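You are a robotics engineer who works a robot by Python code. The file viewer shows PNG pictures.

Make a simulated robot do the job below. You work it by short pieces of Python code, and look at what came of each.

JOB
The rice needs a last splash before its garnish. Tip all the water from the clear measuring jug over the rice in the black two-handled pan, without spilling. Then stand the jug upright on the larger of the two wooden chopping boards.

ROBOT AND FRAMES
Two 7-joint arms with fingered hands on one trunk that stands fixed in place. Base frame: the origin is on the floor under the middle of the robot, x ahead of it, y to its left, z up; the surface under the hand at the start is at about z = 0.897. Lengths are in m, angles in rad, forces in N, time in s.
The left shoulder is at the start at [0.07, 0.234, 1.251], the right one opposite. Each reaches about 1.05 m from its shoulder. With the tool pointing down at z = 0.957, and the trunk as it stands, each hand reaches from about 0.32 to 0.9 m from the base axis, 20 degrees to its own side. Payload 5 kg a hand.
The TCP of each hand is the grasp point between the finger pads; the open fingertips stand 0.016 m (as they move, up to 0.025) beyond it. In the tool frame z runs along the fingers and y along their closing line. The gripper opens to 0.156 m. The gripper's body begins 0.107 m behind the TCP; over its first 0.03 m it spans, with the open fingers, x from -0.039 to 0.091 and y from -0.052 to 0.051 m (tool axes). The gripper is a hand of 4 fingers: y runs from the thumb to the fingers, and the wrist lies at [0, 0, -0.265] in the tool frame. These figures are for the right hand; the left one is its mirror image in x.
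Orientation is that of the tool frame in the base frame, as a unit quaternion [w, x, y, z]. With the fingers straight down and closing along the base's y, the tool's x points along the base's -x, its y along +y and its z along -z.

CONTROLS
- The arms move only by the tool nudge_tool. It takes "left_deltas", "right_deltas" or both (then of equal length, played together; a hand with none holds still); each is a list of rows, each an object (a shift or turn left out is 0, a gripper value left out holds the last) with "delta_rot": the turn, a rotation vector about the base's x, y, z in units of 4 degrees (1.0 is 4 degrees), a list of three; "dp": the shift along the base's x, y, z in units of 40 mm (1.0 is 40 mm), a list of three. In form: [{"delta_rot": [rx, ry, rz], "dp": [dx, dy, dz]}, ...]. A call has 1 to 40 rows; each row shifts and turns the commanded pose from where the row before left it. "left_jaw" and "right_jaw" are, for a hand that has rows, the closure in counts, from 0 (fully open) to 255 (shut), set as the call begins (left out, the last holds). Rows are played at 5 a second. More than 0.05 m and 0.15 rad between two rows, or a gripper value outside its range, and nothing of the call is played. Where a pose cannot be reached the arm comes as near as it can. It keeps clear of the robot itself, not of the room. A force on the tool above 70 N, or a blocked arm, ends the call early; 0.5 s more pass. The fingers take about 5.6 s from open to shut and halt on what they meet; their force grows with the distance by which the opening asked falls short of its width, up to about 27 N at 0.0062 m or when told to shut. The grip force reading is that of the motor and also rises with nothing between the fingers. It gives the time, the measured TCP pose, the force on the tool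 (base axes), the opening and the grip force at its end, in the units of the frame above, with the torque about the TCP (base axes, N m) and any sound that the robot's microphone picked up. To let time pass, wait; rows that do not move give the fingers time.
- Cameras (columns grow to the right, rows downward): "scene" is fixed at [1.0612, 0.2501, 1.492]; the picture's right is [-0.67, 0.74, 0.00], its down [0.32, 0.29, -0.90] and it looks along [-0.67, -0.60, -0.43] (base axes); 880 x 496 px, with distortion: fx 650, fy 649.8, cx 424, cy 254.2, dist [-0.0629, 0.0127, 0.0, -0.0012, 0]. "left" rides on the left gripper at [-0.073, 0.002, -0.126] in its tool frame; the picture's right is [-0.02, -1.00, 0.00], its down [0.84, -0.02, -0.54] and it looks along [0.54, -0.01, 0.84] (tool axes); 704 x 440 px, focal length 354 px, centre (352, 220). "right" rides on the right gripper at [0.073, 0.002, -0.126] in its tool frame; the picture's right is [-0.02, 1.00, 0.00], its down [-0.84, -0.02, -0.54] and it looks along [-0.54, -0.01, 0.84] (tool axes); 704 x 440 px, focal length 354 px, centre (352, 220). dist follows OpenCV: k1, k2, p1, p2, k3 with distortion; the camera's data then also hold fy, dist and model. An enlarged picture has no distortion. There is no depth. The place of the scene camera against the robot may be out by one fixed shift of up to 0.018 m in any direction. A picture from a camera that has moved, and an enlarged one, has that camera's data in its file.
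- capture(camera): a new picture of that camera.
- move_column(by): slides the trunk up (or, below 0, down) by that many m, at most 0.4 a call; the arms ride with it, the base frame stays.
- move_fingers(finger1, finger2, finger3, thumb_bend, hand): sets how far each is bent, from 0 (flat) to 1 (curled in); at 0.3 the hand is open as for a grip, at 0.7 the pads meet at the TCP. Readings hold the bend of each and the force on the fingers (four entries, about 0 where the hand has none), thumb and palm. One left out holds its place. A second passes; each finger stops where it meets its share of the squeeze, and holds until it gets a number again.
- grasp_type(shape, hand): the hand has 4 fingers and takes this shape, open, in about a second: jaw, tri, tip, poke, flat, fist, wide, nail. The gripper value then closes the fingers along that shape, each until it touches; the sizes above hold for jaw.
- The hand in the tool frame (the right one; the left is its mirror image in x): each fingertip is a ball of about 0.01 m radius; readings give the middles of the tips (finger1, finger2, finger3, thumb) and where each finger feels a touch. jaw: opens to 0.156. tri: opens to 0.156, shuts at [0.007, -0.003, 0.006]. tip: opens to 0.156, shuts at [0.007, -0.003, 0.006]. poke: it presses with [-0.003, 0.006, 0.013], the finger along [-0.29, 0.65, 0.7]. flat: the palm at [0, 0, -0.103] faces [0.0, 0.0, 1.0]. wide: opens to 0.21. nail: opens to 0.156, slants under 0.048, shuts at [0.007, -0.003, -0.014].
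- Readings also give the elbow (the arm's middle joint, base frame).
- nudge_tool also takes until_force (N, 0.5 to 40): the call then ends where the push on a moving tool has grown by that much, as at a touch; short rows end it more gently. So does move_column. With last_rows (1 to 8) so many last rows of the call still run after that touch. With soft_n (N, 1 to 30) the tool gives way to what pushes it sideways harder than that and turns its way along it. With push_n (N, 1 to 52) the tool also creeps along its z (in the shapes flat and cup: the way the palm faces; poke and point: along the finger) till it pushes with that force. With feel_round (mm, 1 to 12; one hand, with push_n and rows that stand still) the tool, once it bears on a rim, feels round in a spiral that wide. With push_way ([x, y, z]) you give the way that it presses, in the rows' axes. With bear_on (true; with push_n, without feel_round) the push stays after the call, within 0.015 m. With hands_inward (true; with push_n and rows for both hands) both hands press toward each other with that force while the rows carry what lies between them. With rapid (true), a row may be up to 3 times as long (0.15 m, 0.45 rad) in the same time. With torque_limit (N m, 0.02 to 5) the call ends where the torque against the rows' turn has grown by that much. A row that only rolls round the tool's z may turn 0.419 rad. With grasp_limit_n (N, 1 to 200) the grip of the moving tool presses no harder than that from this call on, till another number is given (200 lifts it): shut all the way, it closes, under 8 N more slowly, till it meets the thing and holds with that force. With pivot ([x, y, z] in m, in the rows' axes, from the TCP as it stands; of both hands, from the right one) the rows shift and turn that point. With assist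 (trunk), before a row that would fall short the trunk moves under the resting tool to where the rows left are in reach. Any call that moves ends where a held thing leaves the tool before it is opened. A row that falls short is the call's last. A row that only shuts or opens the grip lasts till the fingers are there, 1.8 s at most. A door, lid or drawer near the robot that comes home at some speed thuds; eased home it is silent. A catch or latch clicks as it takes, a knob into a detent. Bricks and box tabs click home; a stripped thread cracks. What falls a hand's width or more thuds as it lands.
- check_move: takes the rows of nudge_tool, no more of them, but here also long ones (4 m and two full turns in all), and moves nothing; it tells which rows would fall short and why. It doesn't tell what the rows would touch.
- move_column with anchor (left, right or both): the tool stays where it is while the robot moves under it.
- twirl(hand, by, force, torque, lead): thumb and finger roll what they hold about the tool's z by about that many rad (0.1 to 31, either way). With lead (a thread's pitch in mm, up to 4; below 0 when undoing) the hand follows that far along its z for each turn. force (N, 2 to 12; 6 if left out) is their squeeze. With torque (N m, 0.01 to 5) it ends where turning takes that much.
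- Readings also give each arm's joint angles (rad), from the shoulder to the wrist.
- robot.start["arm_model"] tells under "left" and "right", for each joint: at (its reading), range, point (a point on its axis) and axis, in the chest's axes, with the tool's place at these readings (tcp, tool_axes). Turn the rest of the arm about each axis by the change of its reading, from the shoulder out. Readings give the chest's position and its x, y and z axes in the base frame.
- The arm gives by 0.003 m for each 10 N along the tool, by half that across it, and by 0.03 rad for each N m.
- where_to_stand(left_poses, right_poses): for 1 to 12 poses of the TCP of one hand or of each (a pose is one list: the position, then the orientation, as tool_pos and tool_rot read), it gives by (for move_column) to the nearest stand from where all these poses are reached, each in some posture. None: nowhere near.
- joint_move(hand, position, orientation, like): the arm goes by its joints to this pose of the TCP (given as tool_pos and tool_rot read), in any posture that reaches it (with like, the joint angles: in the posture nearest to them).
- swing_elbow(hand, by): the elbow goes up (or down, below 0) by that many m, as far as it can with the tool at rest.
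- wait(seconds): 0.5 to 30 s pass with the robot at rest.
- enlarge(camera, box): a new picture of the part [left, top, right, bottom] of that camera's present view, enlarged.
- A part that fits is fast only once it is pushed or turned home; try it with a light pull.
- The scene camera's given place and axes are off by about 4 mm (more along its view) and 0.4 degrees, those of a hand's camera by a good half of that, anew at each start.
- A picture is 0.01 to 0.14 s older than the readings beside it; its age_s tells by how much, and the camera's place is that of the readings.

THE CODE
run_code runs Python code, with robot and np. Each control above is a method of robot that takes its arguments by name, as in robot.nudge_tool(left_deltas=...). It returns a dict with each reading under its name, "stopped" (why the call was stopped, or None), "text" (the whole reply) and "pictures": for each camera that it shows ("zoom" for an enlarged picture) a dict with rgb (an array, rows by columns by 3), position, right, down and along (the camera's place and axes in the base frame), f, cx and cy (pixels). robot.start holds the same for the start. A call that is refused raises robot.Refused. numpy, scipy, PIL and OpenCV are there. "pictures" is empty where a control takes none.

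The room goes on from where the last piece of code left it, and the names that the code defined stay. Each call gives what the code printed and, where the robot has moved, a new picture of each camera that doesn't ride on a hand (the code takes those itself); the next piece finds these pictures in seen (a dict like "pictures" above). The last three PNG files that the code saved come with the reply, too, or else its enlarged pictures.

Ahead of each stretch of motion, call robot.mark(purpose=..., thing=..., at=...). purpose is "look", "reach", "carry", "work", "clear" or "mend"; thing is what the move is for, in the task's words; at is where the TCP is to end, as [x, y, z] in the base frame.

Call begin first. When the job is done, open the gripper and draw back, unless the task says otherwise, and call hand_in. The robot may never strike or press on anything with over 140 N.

Request:
begin()

```text
The code runs in /workdir/runs/start0.
time: 0.0
left_tool_pos: [0.6143, -0.0589, 1.2561]
left_tool_rot: [-0.001, -0.001, 1.0, 0.0]
left_wrist_force: [1.0, 0.3, -0.1]
left_torque: [0.0, 0.02, 0.03]
left_finger_gap: 0.156
left_grip_force: 0.1
left_shape: jaw
left_bend: [0.3, 0.3, 0.3, 0.3]
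left_finger forces: [0.1, 0.0, 0.1, 0.0, 0.0, 0.0]
left_fingertips: [[-0.0223, 0.0882, 0.0059], [0.0218, 0.0879, 0.0055], [0.0227, -0.0888, 0.0062], [-0.0222, -0.0878, 0.006]]
left_joint angles: [1.874, 0.204, -1.365, 1.058, -1.429, 1.944, -0.658]
left_elbow: [0.4034, 0.2729, 1.3641]
right_tool_pos: [0.3417, -0.5142, 1.2874]
right_tool_rot: [0.0, 0.0, 1.0, -0.001]
right_wrist_force: [-0.8, 0.1, -0.6]
right_torque: [0.01, 0.0, 0.03]
right_finger_gap: 0.1558
right_grip_force: 0.0
right_shape: jaw
right_bend: [0.3, 0.3, 0.3, 0.3]
right_finger forces: [0.0, 0.0, 0.0, 0.0, 0.0, 0.1]
right_fingertips: [[0.0209, 0.0867, 0.006], [-0.0221, 0.0864, 0.0064], [-0.0222, -0.0863, 0.0057], [0.0217, -0.0868, 0.0055]]
right_joint angles: [0.681, 2.464, -0.52, 1.831, -0.836, 1.709, 1.354]
right_elbow: [-0.0754, -0.4671, 1.4769]
trunk travel left (down, up): [-0.636, 0.304]
chest position: [0.0009, 0.0002, 1.2499]
chest axes: [[1.0, 0.0002, -0.0001], [-0.0002, 1.0, 0.0002], [0.0001, -0.0002, 1.0]]
at 0 s; pictures: scene
```

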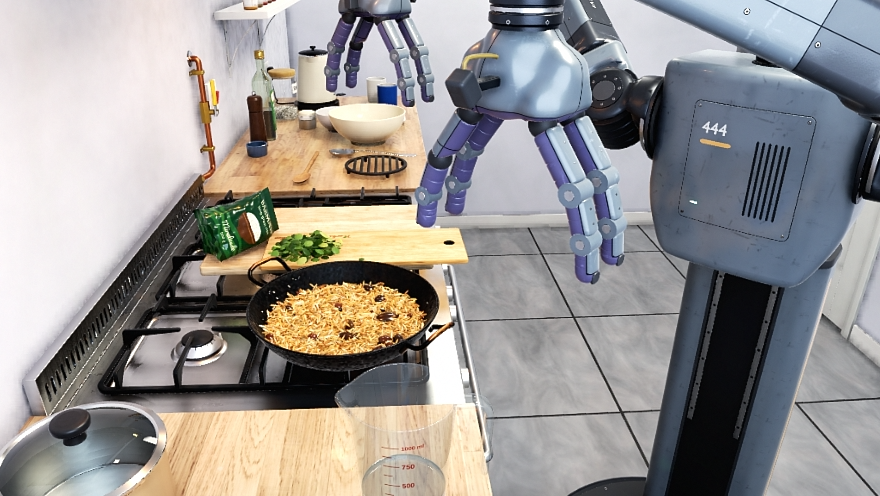

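```python
from PIL import Image
import json
print(robot.start.keys())
print(robot.start['arm_model'])
def sv(p,name): Image.fromarray(p['rgb']).save(name)
for c in ['left','right']:
    r=robot.capture(camera=c)
    p=r['pictures'][c]
    sv(p,c+'0.png')
    print({k:v for k,v in p.items() if k!='rgb'})
    globals()['p0_'+c]=p
print({k:v for k,v in robot.start['pictures']['scene'].items() if k!='rgb'})
```

```text
dict_keys(['stopped', 'text', 'time', 'left_tool_pos', 'left_tool_rot', 'left_wrist_force', 'left_torque', 'left_finger_gap', 'left_grip_force', 'left_shape', 'left_bend', 'left_finger forces', 'left_fingertips', 'left_joint angles', 'left_elbow', 'right_tool_pos', 'right_tool_rot', 'right_wrist_force', 'right_torque', 'right_finger_gap', 'right_grip_force', 'right_shape', 'right_bend', 'right_finger forces', 'right_fingertips', 'right_joint angles', 'right_elbow', 'trunk travel left (down, up)', 'chest position', 'chest axes', 'pictures', 'arm_model'])
{'left': {'at': [1.87536, 0.20368, -1.36502, 1.05854, -1.42925, 1.94482, -0.65747], 'range': [[-1.15192, 2.96706], [-0.40143, 2.56563], [-2.56563, 2.56563], [0.03491, 2.51327], [-2.86234, 2.86234], [-2.00713, 2.00713], [-3.00197, 3.00197]], 'point': [[0.0698, 0.1573, 0.0001], [0.0698, 0.2339, 0.0], [0.1683, 0.2552, 0.031], [0.4023, 0.2735, 0.1116], [0.504, 0.1951, 0.1654], [0.6138, -0.058, 0.2705], [0.6139, -0.058, 0.2155]], 'axis': [[0.0, -1.0, 0.0002], [-0.3, 0.0002, 0.9539], [-0.9342, -0.2023, -0.2937], [0.3331, -0.2002, -0.9214], [-0.5691, 0.7364, -0.3657], [0.7912, 0.6115, 0.0], [-0.0003, 0.0003, 1.0]], 'slides': [False, False, False, False, False, False, False], 'tcp': [0.6139, -0.0581, 0.0059], 'tool_axes': [[-1.0, -0.0004, -0.0003], [-0.0004, 1.0, -0.0003], [0.0003, -0.0003, -1.0]]}, 'right': {'at': [0.67981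, 2.46423, -0.52028, 1.83085, -0.83671, 1.7085, 1.3535], 'range': [[-1.15192, 2.96706], [-0.40143, 2.56563], [-2.56563, 2.56563], [0.03491, 2.51327], [-2.86234, 2.86234], [-2.00713, 2.00713], [-3.00197, 3.00197]], 'point': [[0.0698, -0.1567, 0.0001], [0.0698, -0.2333, 0.0001], [0.0182, -0.2994, 0.064], [-0.0738, -0.4662, 0.2231], [0.0489, -0.5182, 0.2634], [0.3414, -0.5132, 0.3029], [0.3414, -0.5132, 0.2479]], 'axis': [[0.0, -1.0, 0.0002], [-0.7776, -0.0001, -0.6288], [-0.49, -0.6266, 0.6061], [0.0447, 0.6763, 0.7353], [0.9673, -0.2132, 0.1374], [0.2153, 0.9766, -0.0002], [0.0001, -0.0002, -1.0]], 'slides': [False, False, False, False, False, False, False], 'tcp': [0.3415, -0.5133, 0.0383], 'tool_axes': [[-1.0, -0.0003, -0.0001], [-0.0003, 1.0, -0.0002], [0.0001, -0.0002, -1.0]]}}
{'position': array([ 0.688 , -0.0579,  1.3818]), 'right': array([ 0.0245, -0.9997,  0.002 ]), 'down': array([-0.8377, -0.0195,  0.5457]), 'along': array([-0.5455, -0.0151, -0.838 ]), 'f': 354.3, 'cx': 352.0, 'cy': 220.0, 'age_s': 0.051}
{'position': array([ 0.2694, -0.5115,  1.4149]), 'right': array([2.450e-02, 9.997e-01, 2.000e-04]), 'down': array([ 0.8386, -0.0206,  0.5443]), 'along': array([ 0.5442, -0.0132, -0.8388]), 'f': 354.3, 'cx': 352.0, 'cy': 220.0, 'age_s': 0.027}
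{'position': array([1.0612, 0.2501, 1.492 ]), 'right': array([-0.6684,  0.7438,  0.    ]), 'down': array([ 0.3191,  0.2867, -0.9033]), 'along': array([-0.6719, -0.6037, -0.429 ]), 'f': 650.0, 'cx': 424.0, 'cy': 254.2, 'fy': 649.8, 'dist': array([-0.0629,  0.0127,  0.    , -0.0012,  0.    ]), 'model': 'radial', 'age_s': 0.037}
at 0 s; pictures: left0.png, right0.png
```

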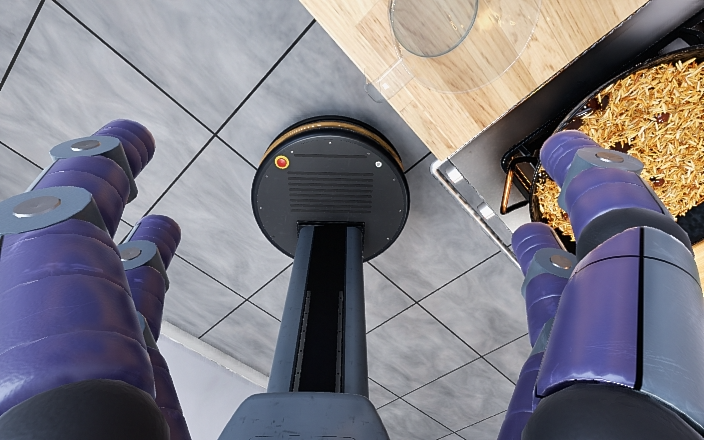

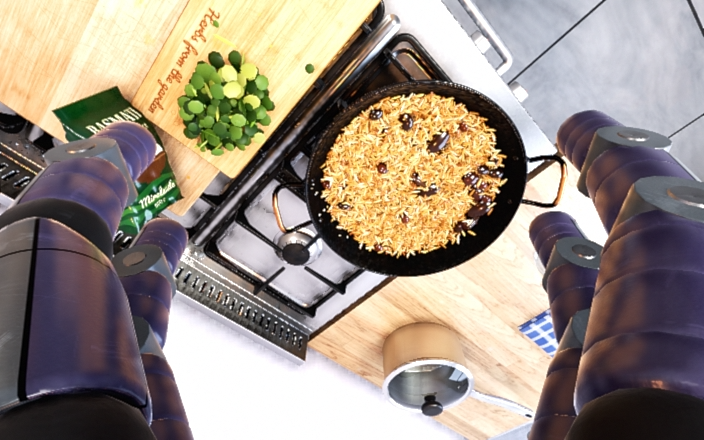

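```python
Z={}
def enl(cam,box,name):
    r=robot.enlarge(camera=cam,box=box); p=r['pictures']['zoom']; sv(p,name+'.png'); Z[name]=p
    print(name,p['rgb'].shape,{k:v for k,v in p.items() if k!='rgb'}); return p
enl('scene',[310,340,530,496],'jug')
enl('scene',[180,150,490,300],'boards')
enl('left',[330,0,570,150],'ljug')
```

```text
jug (497, 880, 3) {'position': array([1.0612, 0.2501, 1.492 ]), 'right': array([-0.6684,  0.7438,  0.    ]), 'down': array([ 0.3191,  0.2867, -0.9033]), 'along': array([-0.6719, -0.6037, -0.429 ]), 'f': 2039.3, 'cx': 452.1, 'cy': -269.7, 'age_s': 0.037}
boards (497, 880, 3) {'position': array([1.0612, 0.2501, 1.492 ]), 'right': array([-0.6684,  0.7438,  0.    ]), 'down': array([ 0.3191,  0.2867, -0.9033]), 'along': array([-0.6719, -0.6037, -0.429 ]), 'f': 1830.9, 'cx': 693.4, 'cy': 331.7, 'age_s': 0.037}
ljug (440, 704, 3) {'position': array([ 0.688 , -0.0579,  1.3818]), 'right': array([ 0.0245, -0.9997,  0.002 ]), 'down': array([-0.8377, -0.0195,  0.5457]), 'along': array([-0.5455, -0.0151, -0.838 ]), 'f': 1039.1, 'cx': 64.5, 'cy': 645.3, 'age_s': 0.051}
at 0 s; pictures: jug.png, boards.png, ljug.png
```

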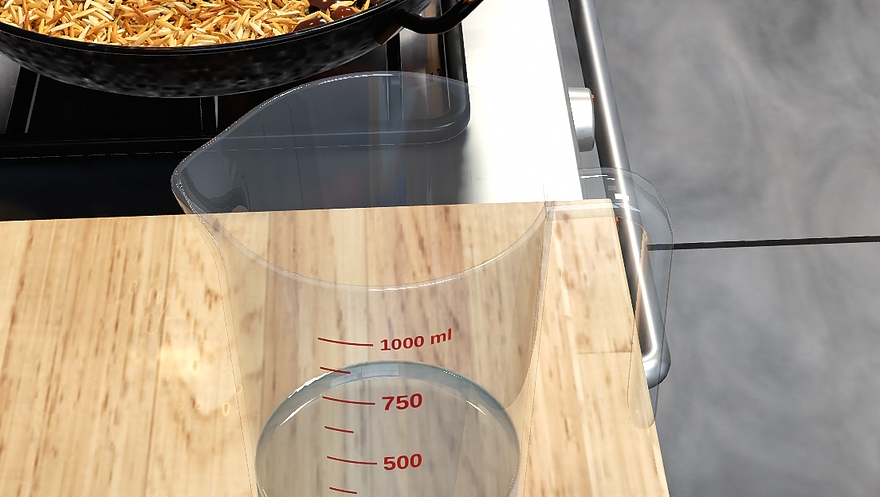

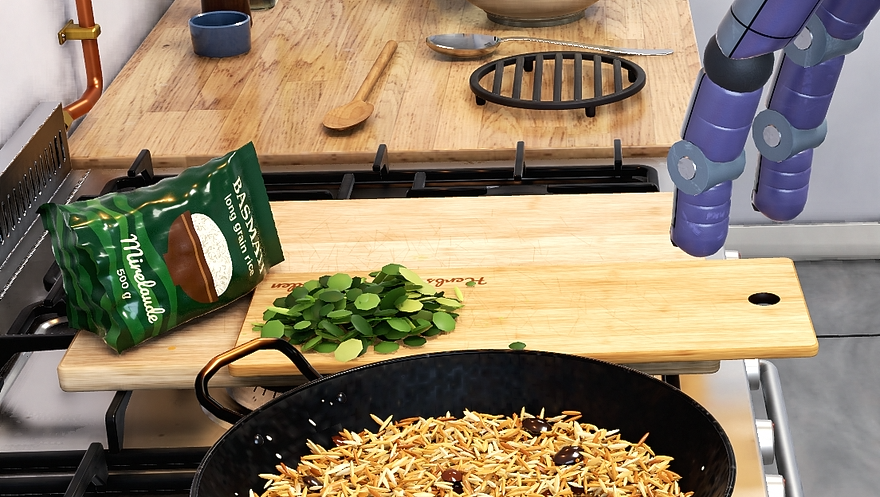

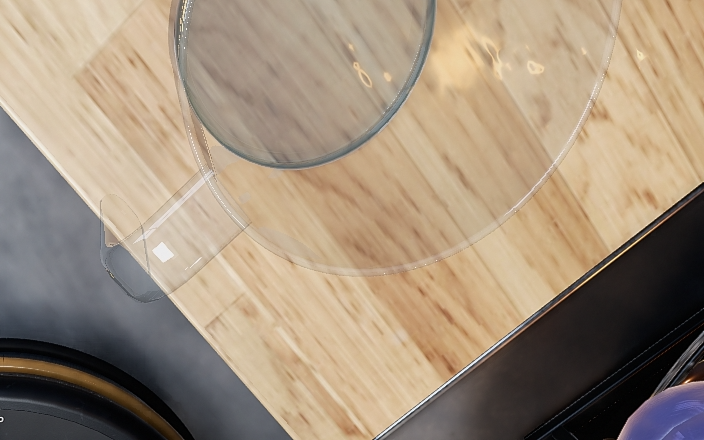

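```python
enl('right',[0,0,400,250],'rboards')
enl('right',[260,50,600,300],'rpan')
enl('scene',[220,230,480,400],'span')
```

```text
rboards (440, 704, 3) {'position': array([ 0.2694, -0.5115,  1.4149]), 'right': array([2.450e-02, 9.997e-01, 2.000e-04]), 'down': array([ 0.8386, -0.0206,  0.5443]), 'along': array([ 0.5442, -0.0132, -0.8388]), 'f': 623.5, 'cx': 619.5, 'cy': 387.2, 'age_s': 0.027}
rpan (440, 704, 3) {'position': array([ 0.2694, -0.5115,  1.4149]), 'right': array([2.450e-02, 9.997e-01, 2.000e-04]), 'down': array([ 0.8386, -0.0206,  0.5443]), 'along': array([ 0.5442, -0.0132, -0.8388]), 'f': 623.5, 'cx': 214.7, 'cy': 299.2, 'age_s': 0.027}
span (497, 880, 3) {'position': array([1.0612, 0.2501, 1.492 ]), 'right': array([-0.6684,  0.7438,  0.    ]), 'down': array([ 0.3191,  0.2867, -0.9033]), 'along': array([-0.6719, -0.6037, -0.429 ]), 'f': 1886.1, 'cx': 656.6, 'cy': 70.6, 'age_s': 0.037}
at 0 s; pictures: rboards.png, rpan.png, span.png
```

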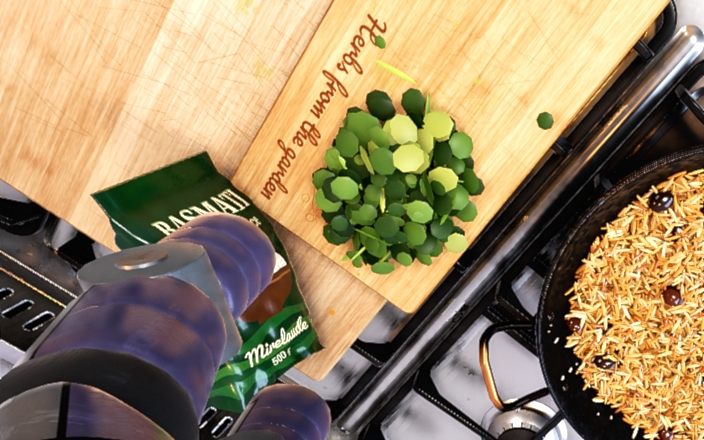

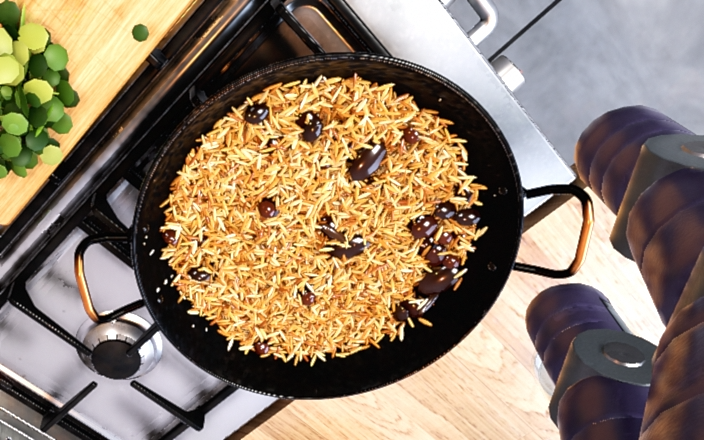

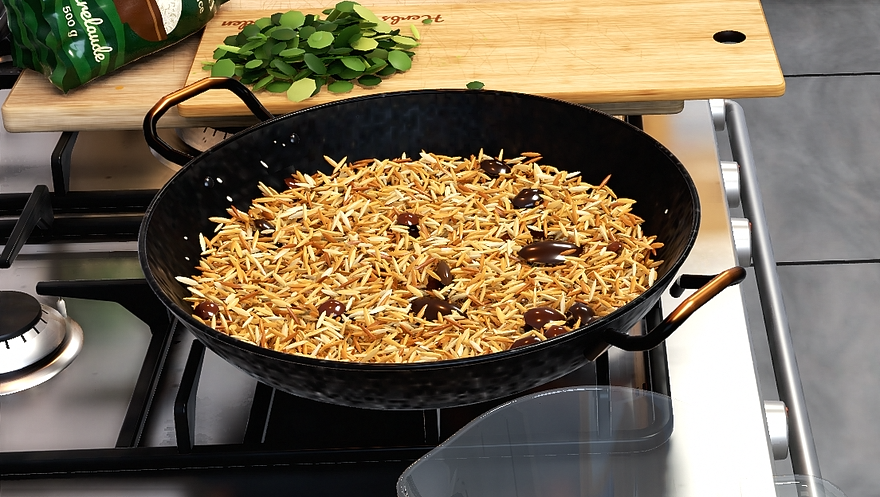

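```python
import cv2
from scipy.optimize import least_squares
from scipy.spatial.transform import Rotation as Rot
np.set_printoptions(precision=4,suppress=True)
Z['scene']=robot.start['pictures']['scene']; Z['left']=p0_left; Z['right']=p0_right
def ray(p,u,v):
    if isinstance(p,str): p=Z[p]
    if 'dist' in p:
        K=np.array([[p['f'],0,p['cx']],[0,p['fy'],p['cy']],[0,0,1]])
        x,y=cv2.undistortPoints(np.array([[[u,v]]],float),K,np.array(p['dist']))[0,0]
    else:
        x=(u-p['cx'])/p['f'];y=(v-p['cy'])/p['f']
    d=p['along']+x*p['right']+y*p['down']
    return np.array(p['position']),d/np.linalg.norm(d)
def onz(p,u,v,z):
    o,d=ray(p,u,v); return o+d*(z-o[2])/d[2]
def proj(p,X):
    if isinstance(p,str): p=Z[p]
    X=np.atleast_2d(X)-p['position']
    x=X@p['right']/(X@p['along']); y=X@p['down']/(X@p['along'])
    if 'dist' in p:
        k1,k2,p1,p2,k3=p['dist']; r2=x*x+y*y; s=1+k1*r2+k2*r2*r2
        x,y=x*s+2*p1*x*y+p2*(r2+2*x*x),y*s+p1*(r2+2*y*y)+2*p2*x*y
    return np.c_[p['cx']+p['f']*x,p['cy']+p['f']*y]
def tri(*obs):
    A=np.zeros((3,3));b=np.zeros(3);rs=[]
    for o in obs:
        c,d=ray(*o); M=np.eye(3)-np.outer(d,d);A+=M;b+=M@c; rs.append((c,M))
    X=np.linalg.solve(A,b)
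    return X,[round(float(np.linalg.norm(M@(X-c))),4) for c,M in rs]
print('leaf',tri(('boards',517,346),('rboards',545,120)))
print('small board far-wall corner near pan',tri(('boards',229,366),('rboards',412,313)))
print('large board corner',tri(('boards',59,370),('rboards',320,379)))
print('bag corner',tri(('boards',252,141),('rboards',91,194)))
print('bag corner2',tri(('boards',284,259),('rboards',207,151)))
print('date',tri(('span',549,252),('rpan',368,162)))
print('raisin',tri(('span',407,220),('rpan',267,209)))
print('raisin',tri(('span',527,199),('rpan',310,124)))
print('burner',tri(('scene',197,339),('rpan',115,358)))
print('knob',tri(('scene',69,421),('right',432,408)))
print('counter corner',tri(('jug',610,199),('ljug',330,480)), onz('jug',610,199,.897), onz('left',441,163,.897))
for uv in [(171,180),(385,73),(548,200),(385,288),(620,172),(670,230),(645,425)]:
    print(uv,[onz('jug',*uv,z) for z in (1.0,1.05,1.08)])
for uv in [(170,40),(380,275),(620,20),(210,175),(245,228),(150,300),(105,270)]:
    print(uv,[onz('ljug',*uv,z) for z in (1.0,1.05,1.08)])
```

```text
leaf (array([ 0.341 , -0.5588,  0.9714]), [0.0052, 0.0052])
small board far-wall corner near pan (array([ 0.4806, -0.6769,  0.9705]), [0.0042, 0.0042])
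large board corner (array([ 0.546 , -0.7726,  0.9604]), [0.004, 0.004])
bag corner (array([ 0.3588, -0.806 ,  1.0611]), [0.0048, 0.0048])
bag corner2 (array([ 0.355 , -0.7882,  0.9737]), [0.0048, 0.0048])
date (array([ 0.44  , -0.3947,  0.9579]), [0.0053, 0.0053])
raisin (array([ 0.4744, -0.4718,  0.964 ]), [0.005, 0.005])
raisin (array([ 0.4092, -0.4418,  0.9608]), [0.0044, 0.0044])
burner (array([ 0.6516, -0.6172,  0.9228]), [0.0049, 0.0049])
knob (array([ 0.9196, -0.3775,  1.0524]), [0.0033, 0.0033])
counter corner (array([ 0.4807, -0.1867,  0.9194]), [0.0065, 0.0065]) [ 0.4534 -0.1987  0.897 ] [ 0.476  -0.1957  0.897 ]
(171, 180) [array([ 0.6622, -0.2535,  1.    ]), array([ 0.7028, -0.2023,  1.05  ]), array([ 0.7271, -0.1716,  1.08  ])]
(385, 73) [array([ 0.5561, -0.2412,  1.    ]), array([ 0.6074, -0.1913,  1.05  ]), array([ 0.6382, -0.1613,  1.08  ])]
(548, 200) [array([ 0.5748, -0.1381,  1.    ]), array([ 0.6242, -0.0987,  1.05  ]), array([ 0.6539, -0.075 ,  1.08  ])]
(385, 288) [array([ 0.6517, -0.15  ,  1.    ]), array([ 0.6933, -0.1093,  1.05  ]), array([ 0.7183, -0.085 ,  1.08  ])]
(620, 172) [array([ 0.5431, -0.1283,  1.    ]), array([ 0.5957, -0.0898,  1.05  ]), array([ 0.6273, -0.0667,  1.08  ])]
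(670, 230) [array([ 0.558 , -0.0933,  1.    ]), array([ 0.6091, -0.0584,  1.05  ]), array([ 0.6398, -0.0375,  1.08  ])]
(645, 425) [array([ 0.6429, -0.0409,  1.    ]), array([ 0.6854, -0.0113,  1.05  ]), array([0.7109, 0.0065, 1.08  ])]
(170, 40) [array([ 0.6698, -0.0927,  1.    ]), array([ 0.6722, -0.0881,  1.05  ]), array([ 0.6736, -0.0854,  1.08  ])]
(380, 275) [array([ 0.5994, -0.1732,  1.    ]), array([ 0.611 , -0.1581,  1.05  ]), array([ 0.6179, -0.1491,  1.08  ])]
(620, 20) [array([ 0.6787, -0.2341,  1.    ]), array([ 0.6799, -0.211 ,  1.05  ]), array([ 0.6807, -0.1972,  1.08  ])]
(210, 175) [array([ 0.6307, -0.1094,  1.    ]), array([ 0.6382, -0.1026,  1.05  ]), array([ 0.6427, -0.0986,  1.08  ])]
(245, 228) [array([ 0.614 , -0.1233,  1.    ]), array([ 0.6237, -0.1147,  1.05  ]), array([ 0.6295, -0.1096,  1.08  ])]
(150, 300) [array([ 0.5887, -0.0919,  1.    ]), array([ 0.6017, -0.0875,  1.05  ]), array([ 0.6095, -0.0848,  1.08  ])]
(105, 270) [array([ 0.5987, -0.0752,  1.    ]), array([ 0.6104, -0.073 ,  1.05  ]), array([ 0.6174, -0.0716,  1.08  ])]
at 0 s; pictures: none, as the robot has not moved
```

```python
from PIL import ImageDraw
def Rq(q): return Rot.from_quat([q[1],q[2],q[3],q[0]])
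def qR(R):
    q=R.as_quat(); return [q[3],q[0],q[1],q[2]]
S=robot.start
tips={h:np.array(S[h+'_tool_pos'])+Rq(S[h+'_tool_rot']).apply(np.array(S[h+'_fingertips'])) for h in ('left','right')}
enl('scene',[400,150,650,300],'ltips'); enl('scene',[310,40,450,120],'rtips')
for n,h in (('ltips','left'),('rtips','right')):
    im=Image.fromarray(Z[n]['rgb']);d=ImageDraw.Draw(im)
    for X in tips[h]:
        u,v=proj(n,X)[0]; r=0.01*Z[n]['f']/((X-Z[n]['position'])@Z[n]['along'])
        d.ellipse([u-r,v-r,u+r,v+r],outline='red'); print(n,X,u,v,r)
    im.save(n+'.png')
```

```text
ltips (497, 880, 3) {'position': array([1.0612, 0.2501, 1.492 ]), 'right': array([-0.6684,  0.7438,  0.    ]), 'down': array([ 0.3191,  0.2867, -0.9033]), 'along': array([-0.6719, -0.6037, -0.429 ]), 'f': 2133.5, 'cx': 104.6, 'cy': 345.5, 'age_s': 0.037}
rtips (497, 880, 3) {'position': array([1.0612, 0.2501, 1.492 ]), 'right': array([-0.6684,  0.7438,  0.    ]), 'down': array([ 0.3191,  0.2867, -0.9033]), 'along': array([-0.6719, -0.6037, -0.429 ]), 'f': 3970.4, 'cx': 710.3, 'cy': 1319.4, 'age_s': 0.037}
ltips [0.6364 0.0293 1.2502] 593.5492151053622 425.6128868989313 40.83748698812915
ltips [0.5923 0.029  1.2506] 680.0749187067032 364.7964565917389 38.64397054884055
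ltips [ 0.5918 -0.1477  1.2499] 162.360316092393 199.22726982326944 32.353510817473634
ltips [ 0.6367 -0.1467  1.2501] 66.0870376658153 241.39521352694294 33.94257933588178
rtips [ 0.3208 -0.4275  1.2812] 673.9617209489204 363.0456057893109 39.82462830324032
rtips [ 0.3638 -0.4278  1.2808] 554.1397858130792 392.2432107418673 40.99822172427746
rtips [ 0.3639 -0.6005  1.2819] 93.32431444955114 295.22353753993366 37.03128487237527
rtips [ 0.32   -0.601   1.2821] 214.35180828682718 271.19313498914266 36.03275560581642
at 0 s; pictures: ltips.png, rtips.png
```

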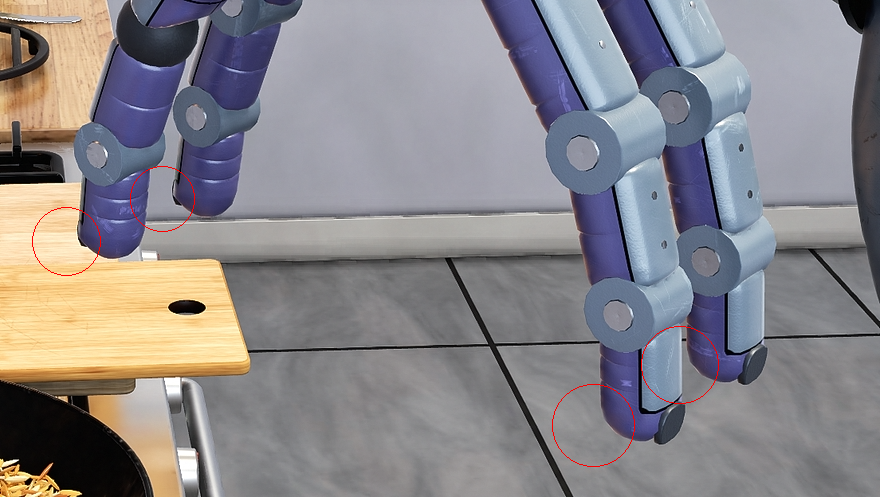

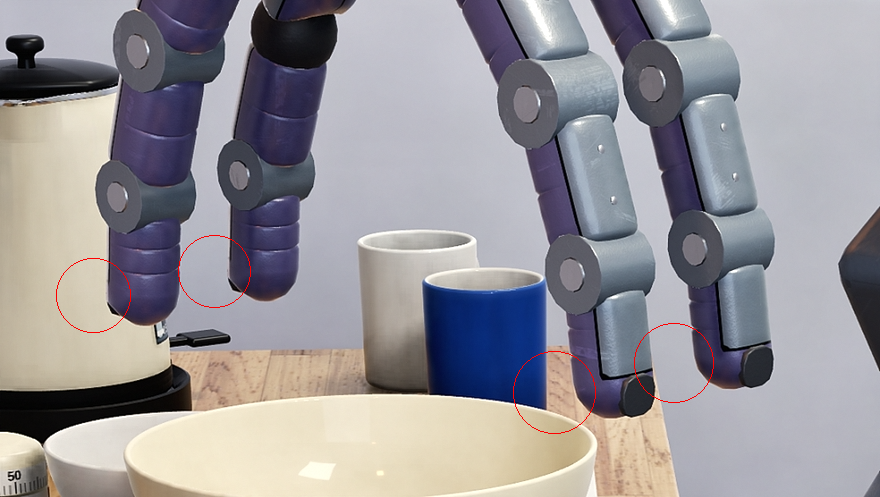

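```python
obsT=[('ltips',tips['left'],[(640,402),(725,345),(207,185),(112,226)]),('rtips',tips['right'],[(731,350),(612,379),(144,290),(264,267)])]
pairs=[(('boards',517,346),('rboards',545,120)),(('boards',229,366),('rboards',412,313)),(('boards',59,370),('rboards',320,379)),(('boards',252,141),('rboards',91,194)),(('boards',284,259),('rboards',207,151)),(('span',549,252),('rpan',368,162)),(('span',407,220),('rpan',267,209)),(('span',527,199),('rpan',310,124)),(('scene',197,339),('rpan',115,358)),(('scene',69,421),('right',432,408)),(('jug',610,199),('left',438,162))]
Z0={k:dict(v) for k,v in Z.items()}
def isscene(p): return np.linalg.norm(np.array(p['position'])-[1.0612,0.2501,1.492])<1e-3
def corr(p,x):
    q=dict(p);R=Rot.from_rotvec(x[3:6]); q['position']=p['position']+x[:3]
    for k in('right','down','along'): q[k]=R.apply(p[k])
    return q
def res(x):
    r=[]
    for n,X,uv in obsT:
        p=corr(Z0[n],x)
        for Xi,u in zip(X,uv):
            o,d=ray(p,*u); e=np.cross(Xi-o,d); r+=list(e/0.0015)
    for a,b in pairs:
        o,d=ray(corr(Z0[a[0]],x),*a[1:]); o2,d2=ray(Z0[b[0]],*b[1:]); n=np.cross(d,d2);n/=np.linalg.norm(n); r.append((o-o2)@n/0.004)
    r+=list(x[:3]/0.012)+list(x[3:]/0.006)
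    return r
s=least_squares(res,np.zeros(6)); xs=s.x; print(xs, np.round(s.fun,1))
for k in Z0:
    if isscene(Z0[k]): Z[k]=corr(Z0[k],xs)
for a,b in pairs: print(a,tri(a,b))
```

```text
[ 0.0151 -0.0051 -0.0045 -0.0003  0.0046 -0.    ] [-0.3  0.2  0.3 -0.1  0.1  0.   0.2  0.1 -0.5  0.2 -0.1 -0.2 -0.3  0.6
 -0.7 -0.2  0.4 -0.5  0.4 -0.4  0.3  0.4 -0.4  0.1  0.4  0.3  0.  -0.1
  0.1  0.4  0.4  0.8 -0.3  0.1  0.7  1.3 -0.4 -0.4 -0.   0.8 -0. ]
('boards', 517, 346) (array([ 0.346 , -0.5639,  0.9667]), [0.0008, 0.0008])
('boards', 229, 366) (array([ 0.4877, -0.6835,  0.9639]), [0.0007, 0.0007])
('boards', 59, 370) (array([ 0.554 , -0.7807,  0.9532]), [0.0001, 0.0001])
('boards', 252, 141) (array([ 0.3637, -0.8174,  1.0537]), [0.0003, 0.0003])
('boards', 284, 259) (array([ 0.3598, -0.7978,  0.9664]), [0.0002, 0.0002])
('span', 549, 252) (array([ 0.4459, -0.398 ,  0.9539]), [0.0008, 0.0008])
('span', 407, 220) (array([ 0.4811, -0.4755,  0.9591]), [0.0008, 0.0008])
('span', 527, 199) (array([ 0.4149, -0.4455,  0.9566]), [0.0017, 0.0017])
('scene', 197, 339) (array([ 0.6608, -0.6218,  0.9166]), [0.0005, 0.0005])
('scene', 69, 421) (array([ 0.9318, -0.3774,  1.0489]), [0.0002, 0.0002])
('jug', 610, 199) (array([ 0.4872, -0.1866,  0.9171]), [0.0014, 0.0014])
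at 0 s; pictures: none, as the robot has not moved
```

```python
def enl(cam,box,name):
    r=robot.enlarge(camera=cam,box=box); p=r['pictures']['zoom']; sv(p,name+'.png')
    Z[name]=corr(p,xs) if cam=='scene' else p
    return Z[name]
enl('left',[400,120,520,195],'lcorner')
enl('scene',[420,370,520,496],'shandle')
enl('scene',[330,400,480,496],'sbase')
```

```text
at 0 s; pictures: lcorner.png, shandle.png, sbase.png
```

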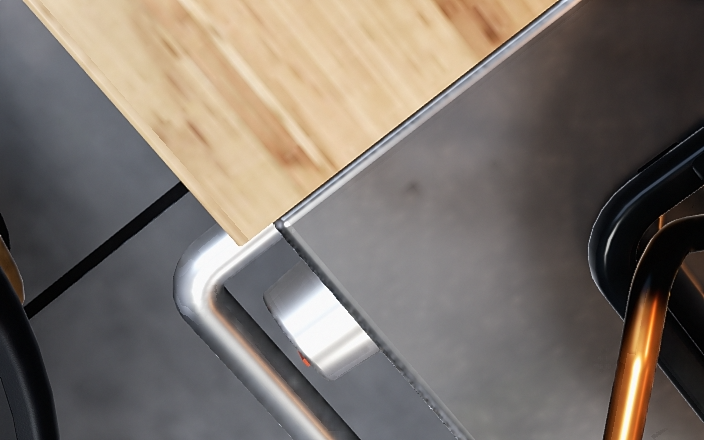

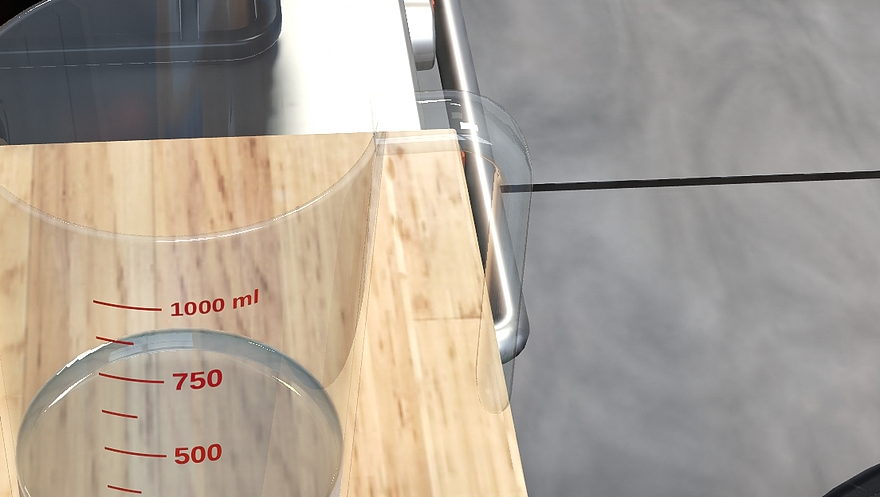

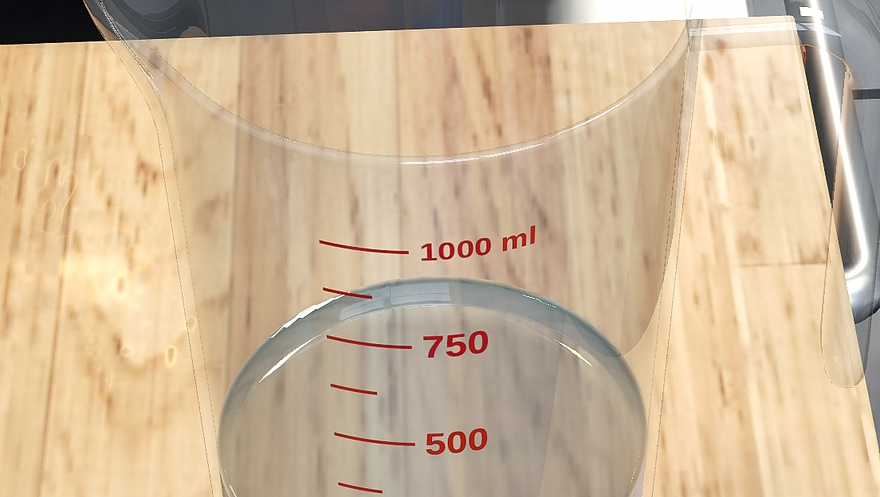

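```python
print('corner',tri(('shandle',455,129),('lcorner',241,246)))
def fitcirc(obs,x0):
    def r(x): return [np.linalg.norm(onz(n,u,v,x[2])[:2]-x[:2])-x[3] for n,u,v in obs]
    s=least_squares(r,x0); return s.x,np.round(s.fun*1000,1)
rim=[('jug',385,72),('jug',440,77),('jug',330,79),('jug',547,200),('jug',385,289),('jug',300,277),('jug',470,270),('jug',520,238),('ljug',169,40),('ljug',380,276),('ljug',620,20),('ljug',193,150),('ljug',245,232),('ljug',300,265),('ljug',520,213),('ljug',590,115)]
print('rim',fitcirc(rim,[.67,-.15,1.05,.06]))
wat=[('sbase',430,278),('sbase',219,440),('sbase',646,425),('sbase',280,328),('sbase',560,310),('sbase',620,362),('ljug',178,30),('ljug',290,169),('ljug',436,10),('ljug',390,118),('ljug',215,140)]
print('water',fitcirc(wat,[.67,-.15,.92,.05]))
pan=[('span',139,245),('span',440,90),('span',699,215),('span',400,368),('span',230,139),('span',620,120),('span',250,350),('span',590,330),('rpan',132,240),('rpan',340,53),('rpan',524,210),('rpan',300,398),('rpan',200,105),('rpan',450,345),('rpan',180,352)]
print('pan',fitcirc(pan,[.47,-.43,1.0,.15]))
print('handle bottom tip',tri(('shandle',497,410),('ljug',110,198)))
print('handle top outer',tri(('shandle',500,125),('ljug',135,275)))
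for z in (1.05,1.06): print('spout',onz('jug',171,182,z))
print('counter front',onz('shandle',455,129,.897),onz('shandle',527,496,.897),onz('left',300,0,.897),onz('lcorner',241,246,.897))
print('large board',[onz('boards',*uv,.953) for uv in [(59,370),(719,361),(672,192),(270,201)]])
print('large board r',[onz('rboards',*uv,.953) for uv in [(0,179),(320,379),(110,250)]])
print('small board',[onz('boards',*uv,.965) for uv in [(229,366),(817,347),(792,258),(258,276)]])
print('small board r',[onz('rboards',*uv,.965) for uv in [(412,313),(670,0),(333,0),(232,182)]])
```

```text
corner (array([ 0.4846, -0.1905,  0.9136]), [0.0005, 0.0005])
rim (array([ 0.6713, -0.1496,  1.0554,  0.0593]), array([-0.5, -0.2, -1.3, -1.5,  0.3, -0.2, -0.8, -1.5,  3. ,  0.5,  0.3,
       -0.1,  0.3,  0.3,  1.1,  0.2]))
water (array([ 0.6707, -0.1497,  0.9273,  0.0482]), array([ 0.1, -0.2,  0.8,  0. , -0.3, -0. , -0.5, -0.2,  0.6, -0.5,  0.2]))
pan (array([ 0.5046, -0.4332,  0.9912,  0.1478]), array([-0. ,  0.4, -1.5, -0.2, -1.5,  1.2,  1.2, -0.5, -0.3, -0.3,  2.2,
        0.5, -0. , -1.9,  0.8]))
handle bottom tip (array([ 0.6126, -0.0776,  0.9456]), [0.0011, 0.0011])
handle top outer (array([ 0.6079, -0.0832,  1.0433]), [0.0005, 0.0005])
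spout [ 0.7188 -0.204   1.05  ]
spout [ 0.727  -0.1937  1.06  ]
counter front [ 0.4672 -0.2027  0.897 ] [ 0.5927 -0.0771  0.897 ] [0.6761 0.0013 0.897 ] [ 0.4777 -0.1956  0.897 ]
large board [array([ 0.5538, -0.7812,  0.953 ]), array([ 0.2528, -0.4701,  0.953 ]), array([ 0.0423, -0.7056,  0.953 ]), array([ 0.2759, -0.9314,  0.953 ])]
large board r [array([ 0.3779, -0.9638,  0.953 ]), array([ 0.5541, -0.7807,  0.953 ]), array([ 0.433 , -0.9092,  0.953 ])]
small board [array([ 0.489 , -0.6826,  0.965 ]), array([ 0.212 , -0.4201,  0.965 ]), array([ 0.1061, -0.5275,  0.965 ]), array([ 0.3892, -0.7891,  0.965 ])]
small board r [array([ 0.4866, -0.6825,  0.965 ]), array([ 0.2791, -0.4807,  0.965 ]), array([ 0.274 , -0.6873,  0.965 ]), array([ 0.3812, -0.7889,  0.965 ])]
at 0 s; pictures: none, as the robot has not moved
```

```python
def onplane(p,u,v,n,c):
    o,d=ray(p,u,v); n=np.array(n,float); return o+d*((np.array(c)-o)@n)/(d@n)
Lp=np.array(S['left_tool_pos']);LR=Rq(S['left_tool_rot'])
for n,u,v,x in [('ltips',583,152,.649),('ltips',618,315,.648),('ltips',97,153,.648),('scene',541,124,.637),('scene',470,112,.637)]:
    print(n,LR.inv().apply(onplane(n,u,v,[1,0,0],[x,0,0])-Lp))
JC=np.array([0.671,-0.1497,0])
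# marks on near wall
for nm,u,v in [('1000',408,252),('750',411,347),('500',415,444)]:
    o,d=ray('sbase',u,v)
    ts=np.linspace(.5,.8,3000);P=o+ts[:,None]*d; rr=np.linalg.norm(P[:,:2]-JC[:2],axis=1)-(0.0495+(P[:,2]-.927)*.082)
    print(nm,P[np.argmax(rr<0)])
hd=np.array([np.cos(np.radians(133)),np.sin(np.radians(133)),0]);hn=np.array([hd[1],-hd[0],0])
for uv in [(378,138),(450,136),(490,143),(515,160),(531,190),(525,280),(510,400),(497,412),(478,385),(486,280),(497,175),(465,153)]:
    for off in (0.009,):
        X=onplane('shandle',*uv,hn,JC+hn*off); print(uv,round((X-JC)@hd,4),round(X[2],4))
for uv,z in [((203,170),1.052),((248,226),1.052),((103,262),1.035),((145,302),1.045),((110,198),.95)]:
    X=onz('ljug',*uv,z)-JC; print(uv,np.hypot(*X[:2]),np.degrees(np.arctan2(X[1],X[0])))
print('pan handles',tri(('span',738,273),('rpan',580,192)),tri(('span',655,338),('rpan',570,272)),tri(('span',228,82),('rpan',85,243)),tri(('span',152,115),('rpan',97,318)))
def toolR(psi,th,up=True):
    psi=np.radians(psi);th=np.radians(th)
    z=np.array([np.cos(psi)*np.cos(th),np.sin(psi)*np.cos(th),-np.sin(th)])
    x=np.array([np.cos(psi)*np.sin(th),np.sin(psi)*np.sin(th),np.cos(th)])*(1 if up else -1)
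    return Rot.from_matrix(np.c_[x,np.cross(z,x),z])
def rows(poses,p0,R0):
    out=[]
    for p,R in poses:
        out.append({'dp':[float(a) for a in (np.array(p)-p0)/.04],'delta_rot':[float(a) for a in np.degrees((R*R0.inv()).as_rotvec())/4]}); p0=np.array(p);R0=R
    return out
Rp=np.array(S['right_tool_pos']);RR=Rq(S['right_tool_rot'])
for up in (True,False):
  for th in (10,25,40):
    G=np.array([.671,-.15,1.0]);Rg=toolR(-46,th,up)
    ps=[([.48,-.3,1.2],toolR(-90,55,up)),(G-Rg.apply([0,0,.12]),Rg),(G,Rg),(G+[0,0,.12],Rg),([.52,-.33,1.13],toolR(-85,th,up)),([.51,-.35,1.09],toolR(-85,th+60,up)),([.51,-.39,1.11],toolR(-85,th+110,up)),([.51,-.39,1.15],toolR(-85,th,up)),([.2,-.74,1.13],toolR(-120,th,up)),([.2,-.74,1.04],toolR(-120,th,up))]
    r=robot.check_move(right_deltas=rows(ps,Rp,RR)); print(up,th,r['text'])
print(r.keys())
```

```text
ltips [-0.0347  0.0716 -0.0595]
ltips [-0.0338  0.0849 -0.0212]
ltips [-0.0335 -0.0832 -0.0209]
scene [-0.0226  0.0341 -0.1071]
scene [-0.0224 -0.0373 -0.1054]
1000 [ 0.7151 -0.112   1.0312]
750 [ 0.7134 -0.1134  1.0045]
500 [ 0.7114 -0.1147  0.9761]
(378, 138) 0.0564 1.0469
(450, 136) 0.0762 1.0474
(490, 143) 0.0873 1.0449
(515, 160) 0.0944 1.0389
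(531, 190) 0.0994 1.0285
(525, 280) 0.0992 0.9965
(510, 400) 0.097 0.9518
(497, 412) 0.0934 0.9473
(478, 385) 0.0874 0.9577
(486, 280) 0.0882 0.9966
(497, 175) 0.0897 1.0338
(465, 153) 0.0805 1.0415
(203, 170) 0.058544086510215046 122.2540286361584
(248, 226) 0.05777008820438312 143.32343249294365
(103, 262) 0.09846318820273187 128.74000970028675
(145, 302) 0.09533387286805395 138.38259648688657
(110, 198) 0.09141790406523247 128.5627695476605
pan handles (array([ 0.4537, -0.2571,  1.0018]), [0.0011, 0.0011]) (array([ 0.5219, -0.2472,  1.0015]), [0.0038, 0.0038]) (array([ 0.4897, -0.6175,  1.0005]), [0.0048, 0.0048]) (array([ 0.551 , -0.6125,  1.0051]), [0.0001, 0.0001])
True 10 right hand would fall short: row 2, 3, 4, 5, 6, 7, 8, 9 (row 2: joint 2, 6 at its end (1 is at the shoulder); short by 0.195 m and 0.663 rad; another posture of the arm reaches the last pose; with assist the robot looks for a place from which the rows are in reach)
right fingertips at the last pose, as now bent (base frame): [[0.12, -0.704, 1.062], [0.124, -0.698, 1.019], [0.274, -0.785, 1.018], [0.27, -0.791, 1.062]]
True 25 right hand would fall short: row 2, 3, 4, 5, 6, 7, 8 (row 2: joint 2, 6 at its end (1 is at the shoulder); short by 0.15 m and 0.471 rad; another posture of the arm reaches the last pose; with assist the robot looks for a place from which the rows are in reach)
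right fingertips at the last pose, as now bent (base frame): [[0.117, -0.708, 1.059], [0.127, -0.692, 1.019], [0.277, -0.78, 1.019], [0.268, -0.796, 1.059]]
True 40 right hand would fall short: row 2, 3, 4, 5, 6, 7, 8, 9 (row 2: joint 1, 2, 6 at its end (1 is at the shoulder); short by 0.092 m and 0.262 rad; another posture of the arm reaches the last pose; with assist the robot looks for a place from which the rows are in reach)
right fingertips at the last pose, as now bent (base frame): [[0.115, -0.712, 1.054], [0.129, -0.687, 1.021], [0.28, -0.775, 1.02], [0.266, -0.799, 1.054]]
False 10 right hand would fall short: row 1, 2, 3, 4, 5, 6, 7, 8, 9, 10 (row 1: joint 2, 7 at its end (1 is at the shoulder); short by 0.085 m and 0.524 rad; another posture of the arm reaches the last pose; with assist the robot looks for a place from which the rows are in reach)
right fingertips at the last pose, as now bent (base frame): [[0.274, -0.785, 1.019], [0.271, -0.791, 1.062], [0.12, -0.704, 1.062], [0.123, -0.698, 1.019]]
False 25 right hand would fall short: row 1, 2, 3, 4, 5, 6, 7, 8, 9, 10 (row 1: joint 2, 7 at its end (1 is at the shoulder); short by 0.085 m and 0.524 rad; another posture of the arm reaches the last pose; with assist the robot looks for a place from which the rows are in reach)
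right fingertips at the last pose, as now bent (base frame): [[0.277, -0.779, 1.019], [0.268, -0.795, 1.059], [0.117, -0.709, 1.059], [0.126, -0.693, 1.019]]
False 40 right hand would fall short: row 1, 2, 3, 4, 5, 6, 8, 9, 10 (row 1: joint 2, 7 at its end (1 is at the shoulder); short by 0.085 m and 0.524 rad; another posture of the arm reaches the last pose; with assist the robot looks for a place from which the rows are in reach)
right fingertips at the last pose, as now bent (base frame): [[0.28, -0.774, 1.021], [0.266, -0.799, 1.054], [0.115, -0.712, 1.054], [0.129, -0.688, 1.02]]
dict_keys(['stopped', 'text', 'right hand would fall short', 'right fingertips at the last pose, as now bent (base frame)', 'pictures'])
at 0 s; pictures: scene
```

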